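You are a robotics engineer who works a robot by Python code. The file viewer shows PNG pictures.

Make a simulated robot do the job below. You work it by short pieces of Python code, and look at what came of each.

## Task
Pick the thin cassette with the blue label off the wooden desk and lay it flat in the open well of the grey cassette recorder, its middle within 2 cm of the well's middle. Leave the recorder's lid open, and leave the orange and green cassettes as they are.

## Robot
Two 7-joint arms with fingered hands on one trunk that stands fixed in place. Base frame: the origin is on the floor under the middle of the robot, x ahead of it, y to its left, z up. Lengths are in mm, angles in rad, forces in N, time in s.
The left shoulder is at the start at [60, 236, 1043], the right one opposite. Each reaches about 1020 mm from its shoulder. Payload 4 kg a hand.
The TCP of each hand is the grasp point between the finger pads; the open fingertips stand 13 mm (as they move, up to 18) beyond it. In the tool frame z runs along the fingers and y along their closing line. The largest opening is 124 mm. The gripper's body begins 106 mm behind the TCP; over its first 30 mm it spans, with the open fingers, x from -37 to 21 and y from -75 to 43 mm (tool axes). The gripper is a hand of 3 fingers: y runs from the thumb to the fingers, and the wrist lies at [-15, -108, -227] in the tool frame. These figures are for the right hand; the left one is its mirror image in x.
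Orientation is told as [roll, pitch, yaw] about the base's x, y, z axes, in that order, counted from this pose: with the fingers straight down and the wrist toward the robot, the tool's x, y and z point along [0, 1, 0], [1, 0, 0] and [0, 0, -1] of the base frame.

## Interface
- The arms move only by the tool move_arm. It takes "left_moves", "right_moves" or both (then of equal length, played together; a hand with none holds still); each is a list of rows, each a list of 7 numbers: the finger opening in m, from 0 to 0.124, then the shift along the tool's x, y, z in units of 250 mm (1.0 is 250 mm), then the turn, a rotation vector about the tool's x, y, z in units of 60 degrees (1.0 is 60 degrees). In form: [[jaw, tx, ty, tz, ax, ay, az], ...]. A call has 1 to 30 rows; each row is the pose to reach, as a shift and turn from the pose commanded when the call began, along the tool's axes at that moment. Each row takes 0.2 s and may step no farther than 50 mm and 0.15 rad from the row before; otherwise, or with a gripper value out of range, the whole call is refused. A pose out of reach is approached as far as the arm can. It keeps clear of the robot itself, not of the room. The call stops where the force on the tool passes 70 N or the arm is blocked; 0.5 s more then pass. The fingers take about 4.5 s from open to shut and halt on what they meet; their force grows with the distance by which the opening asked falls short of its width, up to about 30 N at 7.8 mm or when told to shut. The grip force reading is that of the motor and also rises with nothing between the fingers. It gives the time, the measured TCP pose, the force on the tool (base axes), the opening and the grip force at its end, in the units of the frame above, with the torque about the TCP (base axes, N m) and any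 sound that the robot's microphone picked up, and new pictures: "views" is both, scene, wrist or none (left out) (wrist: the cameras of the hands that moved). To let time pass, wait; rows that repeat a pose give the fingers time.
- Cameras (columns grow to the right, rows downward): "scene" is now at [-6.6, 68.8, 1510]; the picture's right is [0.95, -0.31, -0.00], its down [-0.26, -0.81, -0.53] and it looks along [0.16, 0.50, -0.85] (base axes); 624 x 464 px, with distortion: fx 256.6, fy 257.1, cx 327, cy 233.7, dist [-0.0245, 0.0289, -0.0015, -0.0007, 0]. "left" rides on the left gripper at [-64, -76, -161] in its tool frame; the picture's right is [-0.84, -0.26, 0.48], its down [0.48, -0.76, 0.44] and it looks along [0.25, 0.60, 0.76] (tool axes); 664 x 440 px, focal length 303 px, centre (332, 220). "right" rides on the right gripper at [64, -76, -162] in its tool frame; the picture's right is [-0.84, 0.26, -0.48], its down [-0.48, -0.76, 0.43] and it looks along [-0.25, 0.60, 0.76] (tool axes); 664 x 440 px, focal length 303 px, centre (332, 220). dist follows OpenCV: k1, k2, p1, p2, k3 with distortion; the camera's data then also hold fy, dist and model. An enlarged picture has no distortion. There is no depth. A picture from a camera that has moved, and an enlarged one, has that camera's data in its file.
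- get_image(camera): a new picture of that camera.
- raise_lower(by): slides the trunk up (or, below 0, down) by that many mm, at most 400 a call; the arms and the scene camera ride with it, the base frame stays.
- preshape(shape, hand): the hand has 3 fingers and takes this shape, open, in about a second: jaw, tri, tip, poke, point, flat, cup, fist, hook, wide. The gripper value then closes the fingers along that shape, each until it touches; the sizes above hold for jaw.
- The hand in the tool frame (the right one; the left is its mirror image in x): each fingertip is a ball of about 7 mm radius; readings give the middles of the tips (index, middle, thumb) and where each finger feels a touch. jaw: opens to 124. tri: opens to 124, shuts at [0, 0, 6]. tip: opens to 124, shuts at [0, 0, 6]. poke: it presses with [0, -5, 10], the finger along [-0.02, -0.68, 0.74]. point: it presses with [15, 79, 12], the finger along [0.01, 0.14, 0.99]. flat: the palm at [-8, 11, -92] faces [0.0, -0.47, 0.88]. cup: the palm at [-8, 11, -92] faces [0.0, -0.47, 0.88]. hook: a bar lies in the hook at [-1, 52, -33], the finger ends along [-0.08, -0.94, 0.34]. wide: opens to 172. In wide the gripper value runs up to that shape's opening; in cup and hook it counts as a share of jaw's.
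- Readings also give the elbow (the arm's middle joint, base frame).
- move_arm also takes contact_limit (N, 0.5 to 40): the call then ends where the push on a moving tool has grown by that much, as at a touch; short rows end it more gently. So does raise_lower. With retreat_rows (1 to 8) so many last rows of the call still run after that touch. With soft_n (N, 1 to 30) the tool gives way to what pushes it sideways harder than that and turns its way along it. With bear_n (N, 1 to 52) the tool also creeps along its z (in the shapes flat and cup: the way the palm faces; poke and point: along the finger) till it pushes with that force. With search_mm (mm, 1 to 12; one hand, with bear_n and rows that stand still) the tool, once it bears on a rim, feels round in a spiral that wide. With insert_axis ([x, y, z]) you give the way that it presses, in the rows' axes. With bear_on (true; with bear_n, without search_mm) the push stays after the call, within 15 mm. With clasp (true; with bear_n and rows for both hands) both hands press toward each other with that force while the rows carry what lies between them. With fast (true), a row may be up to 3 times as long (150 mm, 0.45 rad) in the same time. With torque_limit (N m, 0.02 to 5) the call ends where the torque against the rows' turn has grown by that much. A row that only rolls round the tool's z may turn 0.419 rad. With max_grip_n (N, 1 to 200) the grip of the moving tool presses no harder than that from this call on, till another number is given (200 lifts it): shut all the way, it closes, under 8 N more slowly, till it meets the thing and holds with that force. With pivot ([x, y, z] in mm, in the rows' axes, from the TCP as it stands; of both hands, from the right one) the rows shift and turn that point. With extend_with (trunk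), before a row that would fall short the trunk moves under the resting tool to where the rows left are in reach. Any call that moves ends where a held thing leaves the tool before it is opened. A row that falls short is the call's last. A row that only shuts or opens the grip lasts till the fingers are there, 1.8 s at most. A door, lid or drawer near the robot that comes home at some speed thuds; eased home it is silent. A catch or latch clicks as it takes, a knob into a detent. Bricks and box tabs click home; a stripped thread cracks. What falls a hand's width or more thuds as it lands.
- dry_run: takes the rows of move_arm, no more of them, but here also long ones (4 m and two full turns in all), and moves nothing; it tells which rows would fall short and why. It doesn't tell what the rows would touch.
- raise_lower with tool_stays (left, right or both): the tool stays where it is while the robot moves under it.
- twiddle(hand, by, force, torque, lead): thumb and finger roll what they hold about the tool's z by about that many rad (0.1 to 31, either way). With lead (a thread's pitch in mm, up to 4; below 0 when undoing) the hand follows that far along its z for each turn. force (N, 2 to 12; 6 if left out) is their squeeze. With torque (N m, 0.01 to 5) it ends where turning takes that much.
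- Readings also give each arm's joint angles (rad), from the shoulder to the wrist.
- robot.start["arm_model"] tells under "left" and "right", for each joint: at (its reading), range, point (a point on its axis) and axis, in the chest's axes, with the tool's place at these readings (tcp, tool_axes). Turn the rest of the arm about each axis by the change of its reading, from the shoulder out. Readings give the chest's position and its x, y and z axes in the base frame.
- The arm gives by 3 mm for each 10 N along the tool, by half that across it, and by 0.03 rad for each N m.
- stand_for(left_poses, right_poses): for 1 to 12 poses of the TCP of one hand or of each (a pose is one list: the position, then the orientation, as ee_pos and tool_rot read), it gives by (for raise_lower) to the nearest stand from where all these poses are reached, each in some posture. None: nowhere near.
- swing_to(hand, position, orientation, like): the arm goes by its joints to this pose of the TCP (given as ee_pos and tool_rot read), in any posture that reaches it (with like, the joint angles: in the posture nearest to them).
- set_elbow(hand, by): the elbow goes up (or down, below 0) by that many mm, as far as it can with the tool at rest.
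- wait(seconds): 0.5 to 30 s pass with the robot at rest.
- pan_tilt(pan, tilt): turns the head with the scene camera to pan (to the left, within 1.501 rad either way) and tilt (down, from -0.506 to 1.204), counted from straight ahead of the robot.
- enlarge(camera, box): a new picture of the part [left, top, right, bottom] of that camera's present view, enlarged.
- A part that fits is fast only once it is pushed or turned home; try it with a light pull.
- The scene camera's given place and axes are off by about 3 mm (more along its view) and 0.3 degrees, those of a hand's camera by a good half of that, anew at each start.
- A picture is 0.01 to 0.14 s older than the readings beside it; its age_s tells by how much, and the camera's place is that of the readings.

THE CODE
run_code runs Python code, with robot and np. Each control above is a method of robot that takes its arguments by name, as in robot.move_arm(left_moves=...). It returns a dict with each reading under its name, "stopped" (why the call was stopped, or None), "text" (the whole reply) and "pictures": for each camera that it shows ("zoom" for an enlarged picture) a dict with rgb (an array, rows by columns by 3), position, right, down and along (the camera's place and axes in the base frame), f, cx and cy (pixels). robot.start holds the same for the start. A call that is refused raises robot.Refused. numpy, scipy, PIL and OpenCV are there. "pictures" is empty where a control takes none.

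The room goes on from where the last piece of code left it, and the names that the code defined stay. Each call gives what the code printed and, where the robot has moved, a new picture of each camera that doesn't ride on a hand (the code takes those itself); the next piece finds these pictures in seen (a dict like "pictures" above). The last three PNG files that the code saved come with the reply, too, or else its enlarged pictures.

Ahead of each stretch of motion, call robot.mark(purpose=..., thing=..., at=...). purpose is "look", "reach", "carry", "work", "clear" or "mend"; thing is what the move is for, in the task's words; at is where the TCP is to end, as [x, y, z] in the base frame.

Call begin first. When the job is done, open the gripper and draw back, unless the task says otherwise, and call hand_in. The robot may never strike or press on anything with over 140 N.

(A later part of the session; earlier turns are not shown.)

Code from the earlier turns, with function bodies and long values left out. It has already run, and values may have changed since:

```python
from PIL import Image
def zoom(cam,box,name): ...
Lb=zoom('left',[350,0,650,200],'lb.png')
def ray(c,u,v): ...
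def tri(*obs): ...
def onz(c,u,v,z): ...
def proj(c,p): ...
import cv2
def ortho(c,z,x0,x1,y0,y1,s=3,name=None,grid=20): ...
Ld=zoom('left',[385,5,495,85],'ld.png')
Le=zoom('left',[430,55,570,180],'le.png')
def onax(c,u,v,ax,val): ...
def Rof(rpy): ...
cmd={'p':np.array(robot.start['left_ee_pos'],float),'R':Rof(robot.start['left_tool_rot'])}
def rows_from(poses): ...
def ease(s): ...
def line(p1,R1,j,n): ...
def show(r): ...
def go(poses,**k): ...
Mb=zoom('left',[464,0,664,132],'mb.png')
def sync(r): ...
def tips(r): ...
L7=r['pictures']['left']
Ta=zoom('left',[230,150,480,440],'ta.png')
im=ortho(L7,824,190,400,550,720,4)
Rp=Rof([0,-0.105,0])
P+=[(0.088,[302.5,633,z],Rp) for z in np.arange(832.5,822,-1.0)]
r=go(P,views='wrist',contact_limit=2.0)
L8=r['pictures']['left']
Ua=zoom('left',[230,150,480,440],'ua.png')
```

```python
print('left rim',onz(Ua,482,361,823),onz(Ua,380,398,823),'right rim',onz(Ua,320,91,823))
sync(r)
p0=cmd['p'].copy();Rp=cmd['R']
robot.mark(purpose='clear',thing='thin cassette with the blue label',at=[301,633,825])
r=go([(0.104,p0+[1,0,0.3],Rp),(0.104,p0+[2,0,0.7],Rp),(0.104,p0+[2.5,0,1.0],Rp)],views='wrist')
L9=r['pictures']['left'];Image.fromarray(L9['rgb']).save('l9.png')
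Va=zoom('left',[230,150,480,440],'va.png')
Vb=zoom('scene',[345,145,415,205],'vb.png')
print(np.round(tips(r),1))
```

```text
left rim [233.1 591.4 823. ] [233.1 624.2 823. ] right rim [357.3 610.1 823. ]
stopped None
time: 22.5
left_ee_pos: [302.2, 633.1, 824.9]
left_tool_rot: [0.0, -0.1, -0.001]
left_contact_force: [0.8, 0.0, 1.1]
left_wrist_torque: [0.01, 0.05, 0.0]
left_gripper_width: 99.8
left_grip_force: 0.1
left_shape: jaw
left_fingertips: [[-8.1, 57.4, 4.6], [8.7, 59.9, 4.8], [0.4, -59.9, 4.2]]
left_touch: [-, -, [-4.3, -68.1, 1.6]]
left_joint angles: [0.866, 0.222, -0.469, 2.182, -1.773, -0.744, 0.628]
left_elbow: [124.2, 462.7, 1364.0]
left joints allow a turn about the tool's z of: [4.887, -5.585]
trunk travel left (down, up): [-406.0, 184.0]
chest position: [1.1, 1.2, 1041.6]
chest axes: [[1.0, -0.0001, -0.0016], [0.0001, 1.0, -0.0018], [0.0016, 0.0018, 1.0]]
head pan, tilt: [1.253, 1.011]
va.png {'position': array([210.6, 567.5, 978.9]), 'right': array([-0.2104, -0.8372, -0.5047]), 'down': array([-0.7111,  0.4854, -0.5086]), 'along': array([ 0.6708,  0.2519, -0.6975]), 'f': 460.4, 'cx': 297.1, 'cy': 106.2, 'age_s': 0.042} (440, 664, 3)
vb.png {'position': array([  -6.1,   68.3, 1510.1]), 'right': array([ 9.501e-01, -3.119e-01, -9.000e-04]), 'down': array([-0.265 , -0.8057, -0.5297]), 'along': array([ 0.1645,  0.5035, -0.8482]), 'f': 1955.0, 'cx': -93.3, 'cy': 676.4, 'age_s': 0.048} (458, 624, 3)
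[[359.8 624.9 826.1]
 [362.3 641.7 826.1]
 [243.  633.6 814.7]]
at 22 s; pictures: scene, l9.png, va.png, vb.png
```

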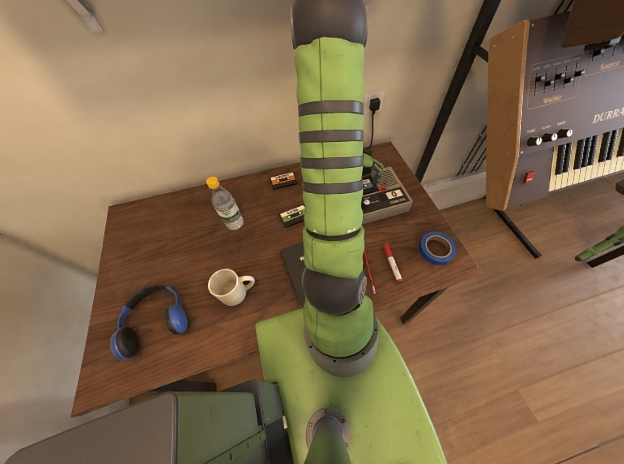

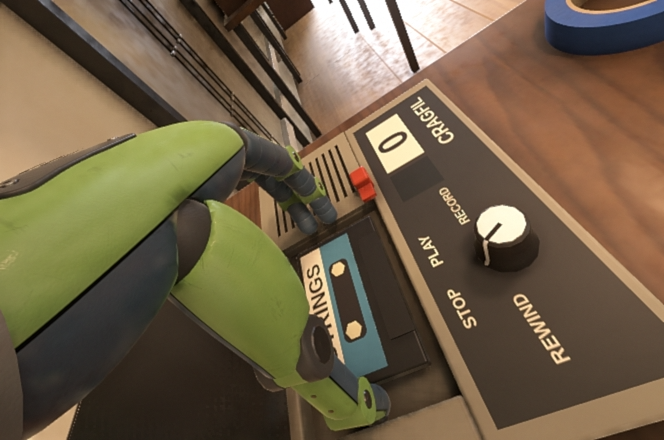

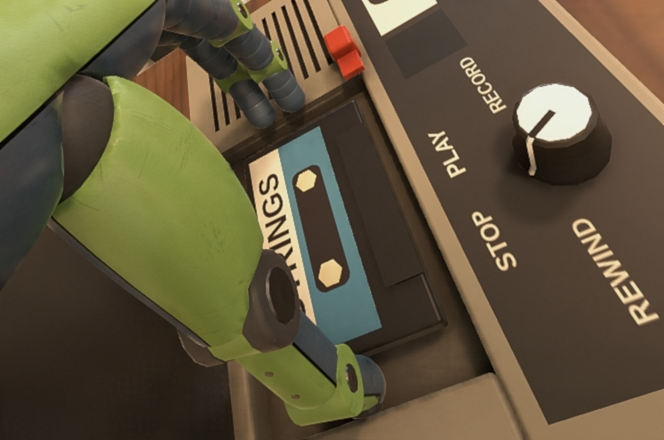

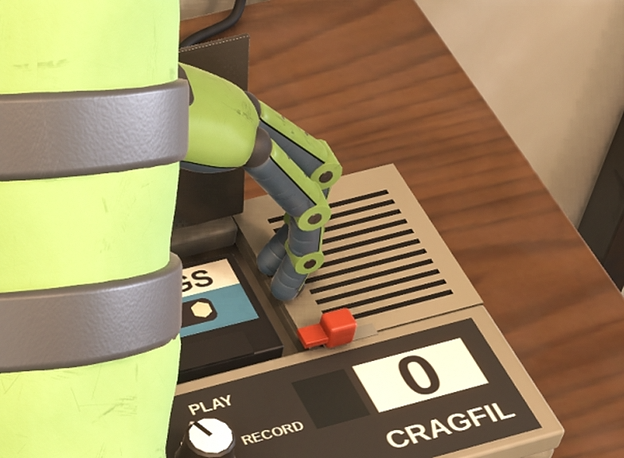

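```python
p0=cmd['p'].copy()
robot.mark(purpose='clear',thing='thin cassette with the blue label',at=[290,612,955])
d=[(1.5,0,5),(2,0,16),(1.5,-1,34),(0,-4,57),(-3,-9,82),(-7,-15,105),(-10.5,-19,122),(-12,-21,130)]
pit=[-0.097,-0.097,-0.09,-0.075,-0.05,-0.025,-0.008,0]
P=[(0.104 if i<3 else 0.124,p0+np.array(q),Rof([0,pit[i],0])) for i,q in enumerate(d)]
r=go(P,views='wrist')
LA=r['pictures']['left'];Image.fromarray(LA['rgb']).save('l10.png')
ortho(LA,820,190,400,550,720,4,'o1.png')
Wb=zoom('scene',[240,120,460,290],'wb.png')
```

```text
stopped None
time: 24.5
left_ee_pos: [290.0, 610.6, 954.9]
left_tool_rot: [0.002, -0.01, 0.0]
left_contact_force: [0.6, 0.1, 0.3]
left_wrist_torque: [0.01, -0.01, 0.0]
left_gripper_width: 118.6
left_grip_force: 0.1
left_shape: jaw
left_fingertips: [[-7.4, 69.6, 5.7], [9.4, 69.3, 4.6], [-0.2, -69.6, 1.7]]
left_joint angles: [0.761, -0.134, -0.415, 2.171, -2.403, -0.665, 1.339]
left_elbow: [38.1, 374.6, 1417.2]
left joints allow a turn about the tool's z of: [1.396, -1.396]
trunk travel left (down, up): [-406.0, 184.0]
chest position: [0.6, 1.3, 1043.6]
chest axes: [[1.0, 0.0, -0.0013], [0.0, 1.0, -0.0015], [0.0013, 0.0015, 1.0]]
head pan, tilt: [1.253, 1.011]
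wb.png {'position': array([  -6.5,   67.9, 1510.1]), 'right': array([ 9.501e-01, -3.119e-01, -8.000e-04]), 'down': array([-0.2648, -0.8056, -0.53  ]), 'along': array([ 0.1647,  0.5037, -0.848 ]), 'f': 689.9, 'cx': 249.2, 'cy': 305.9, 'age_s': 0.045} (458, 624, 3)
at 24 s; pictures: scene, l10.png, o1.png, wb.png
```

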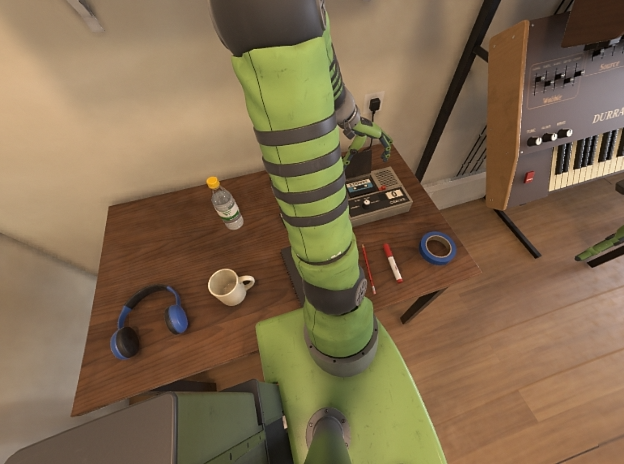

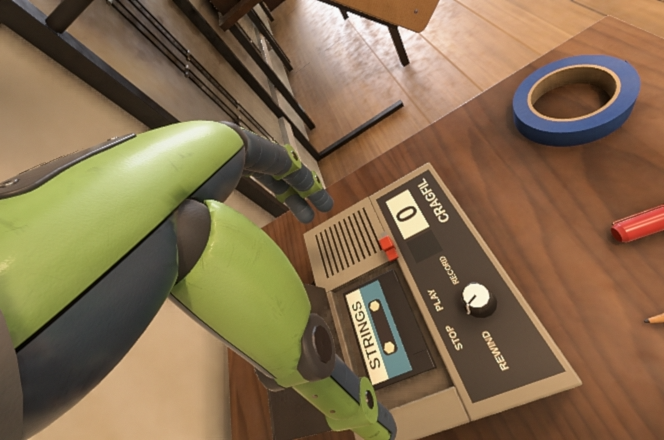

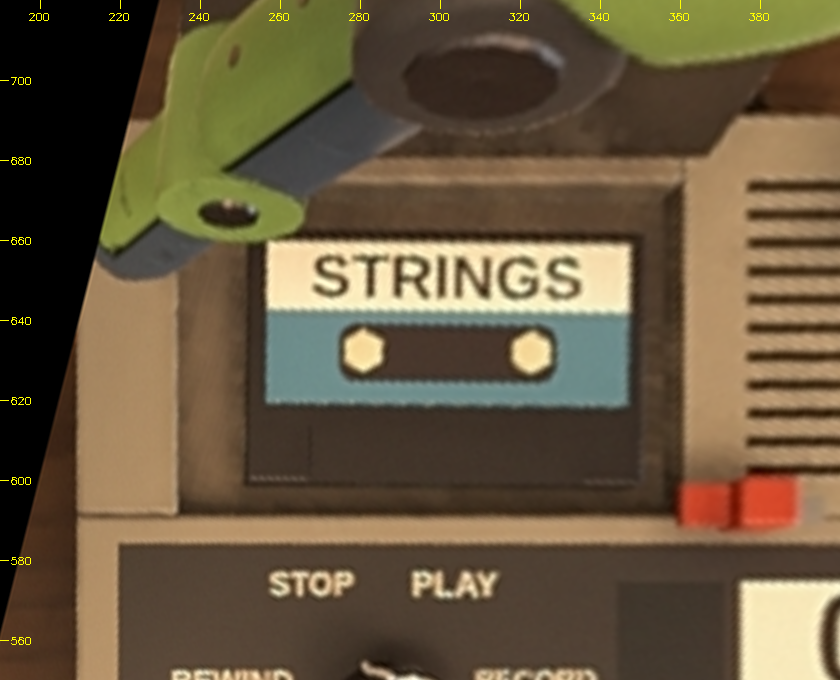

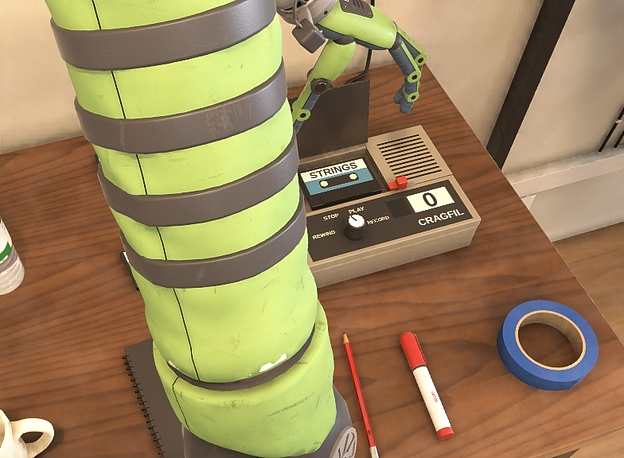

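Request:
hand_in()

```text
Handed in.
```

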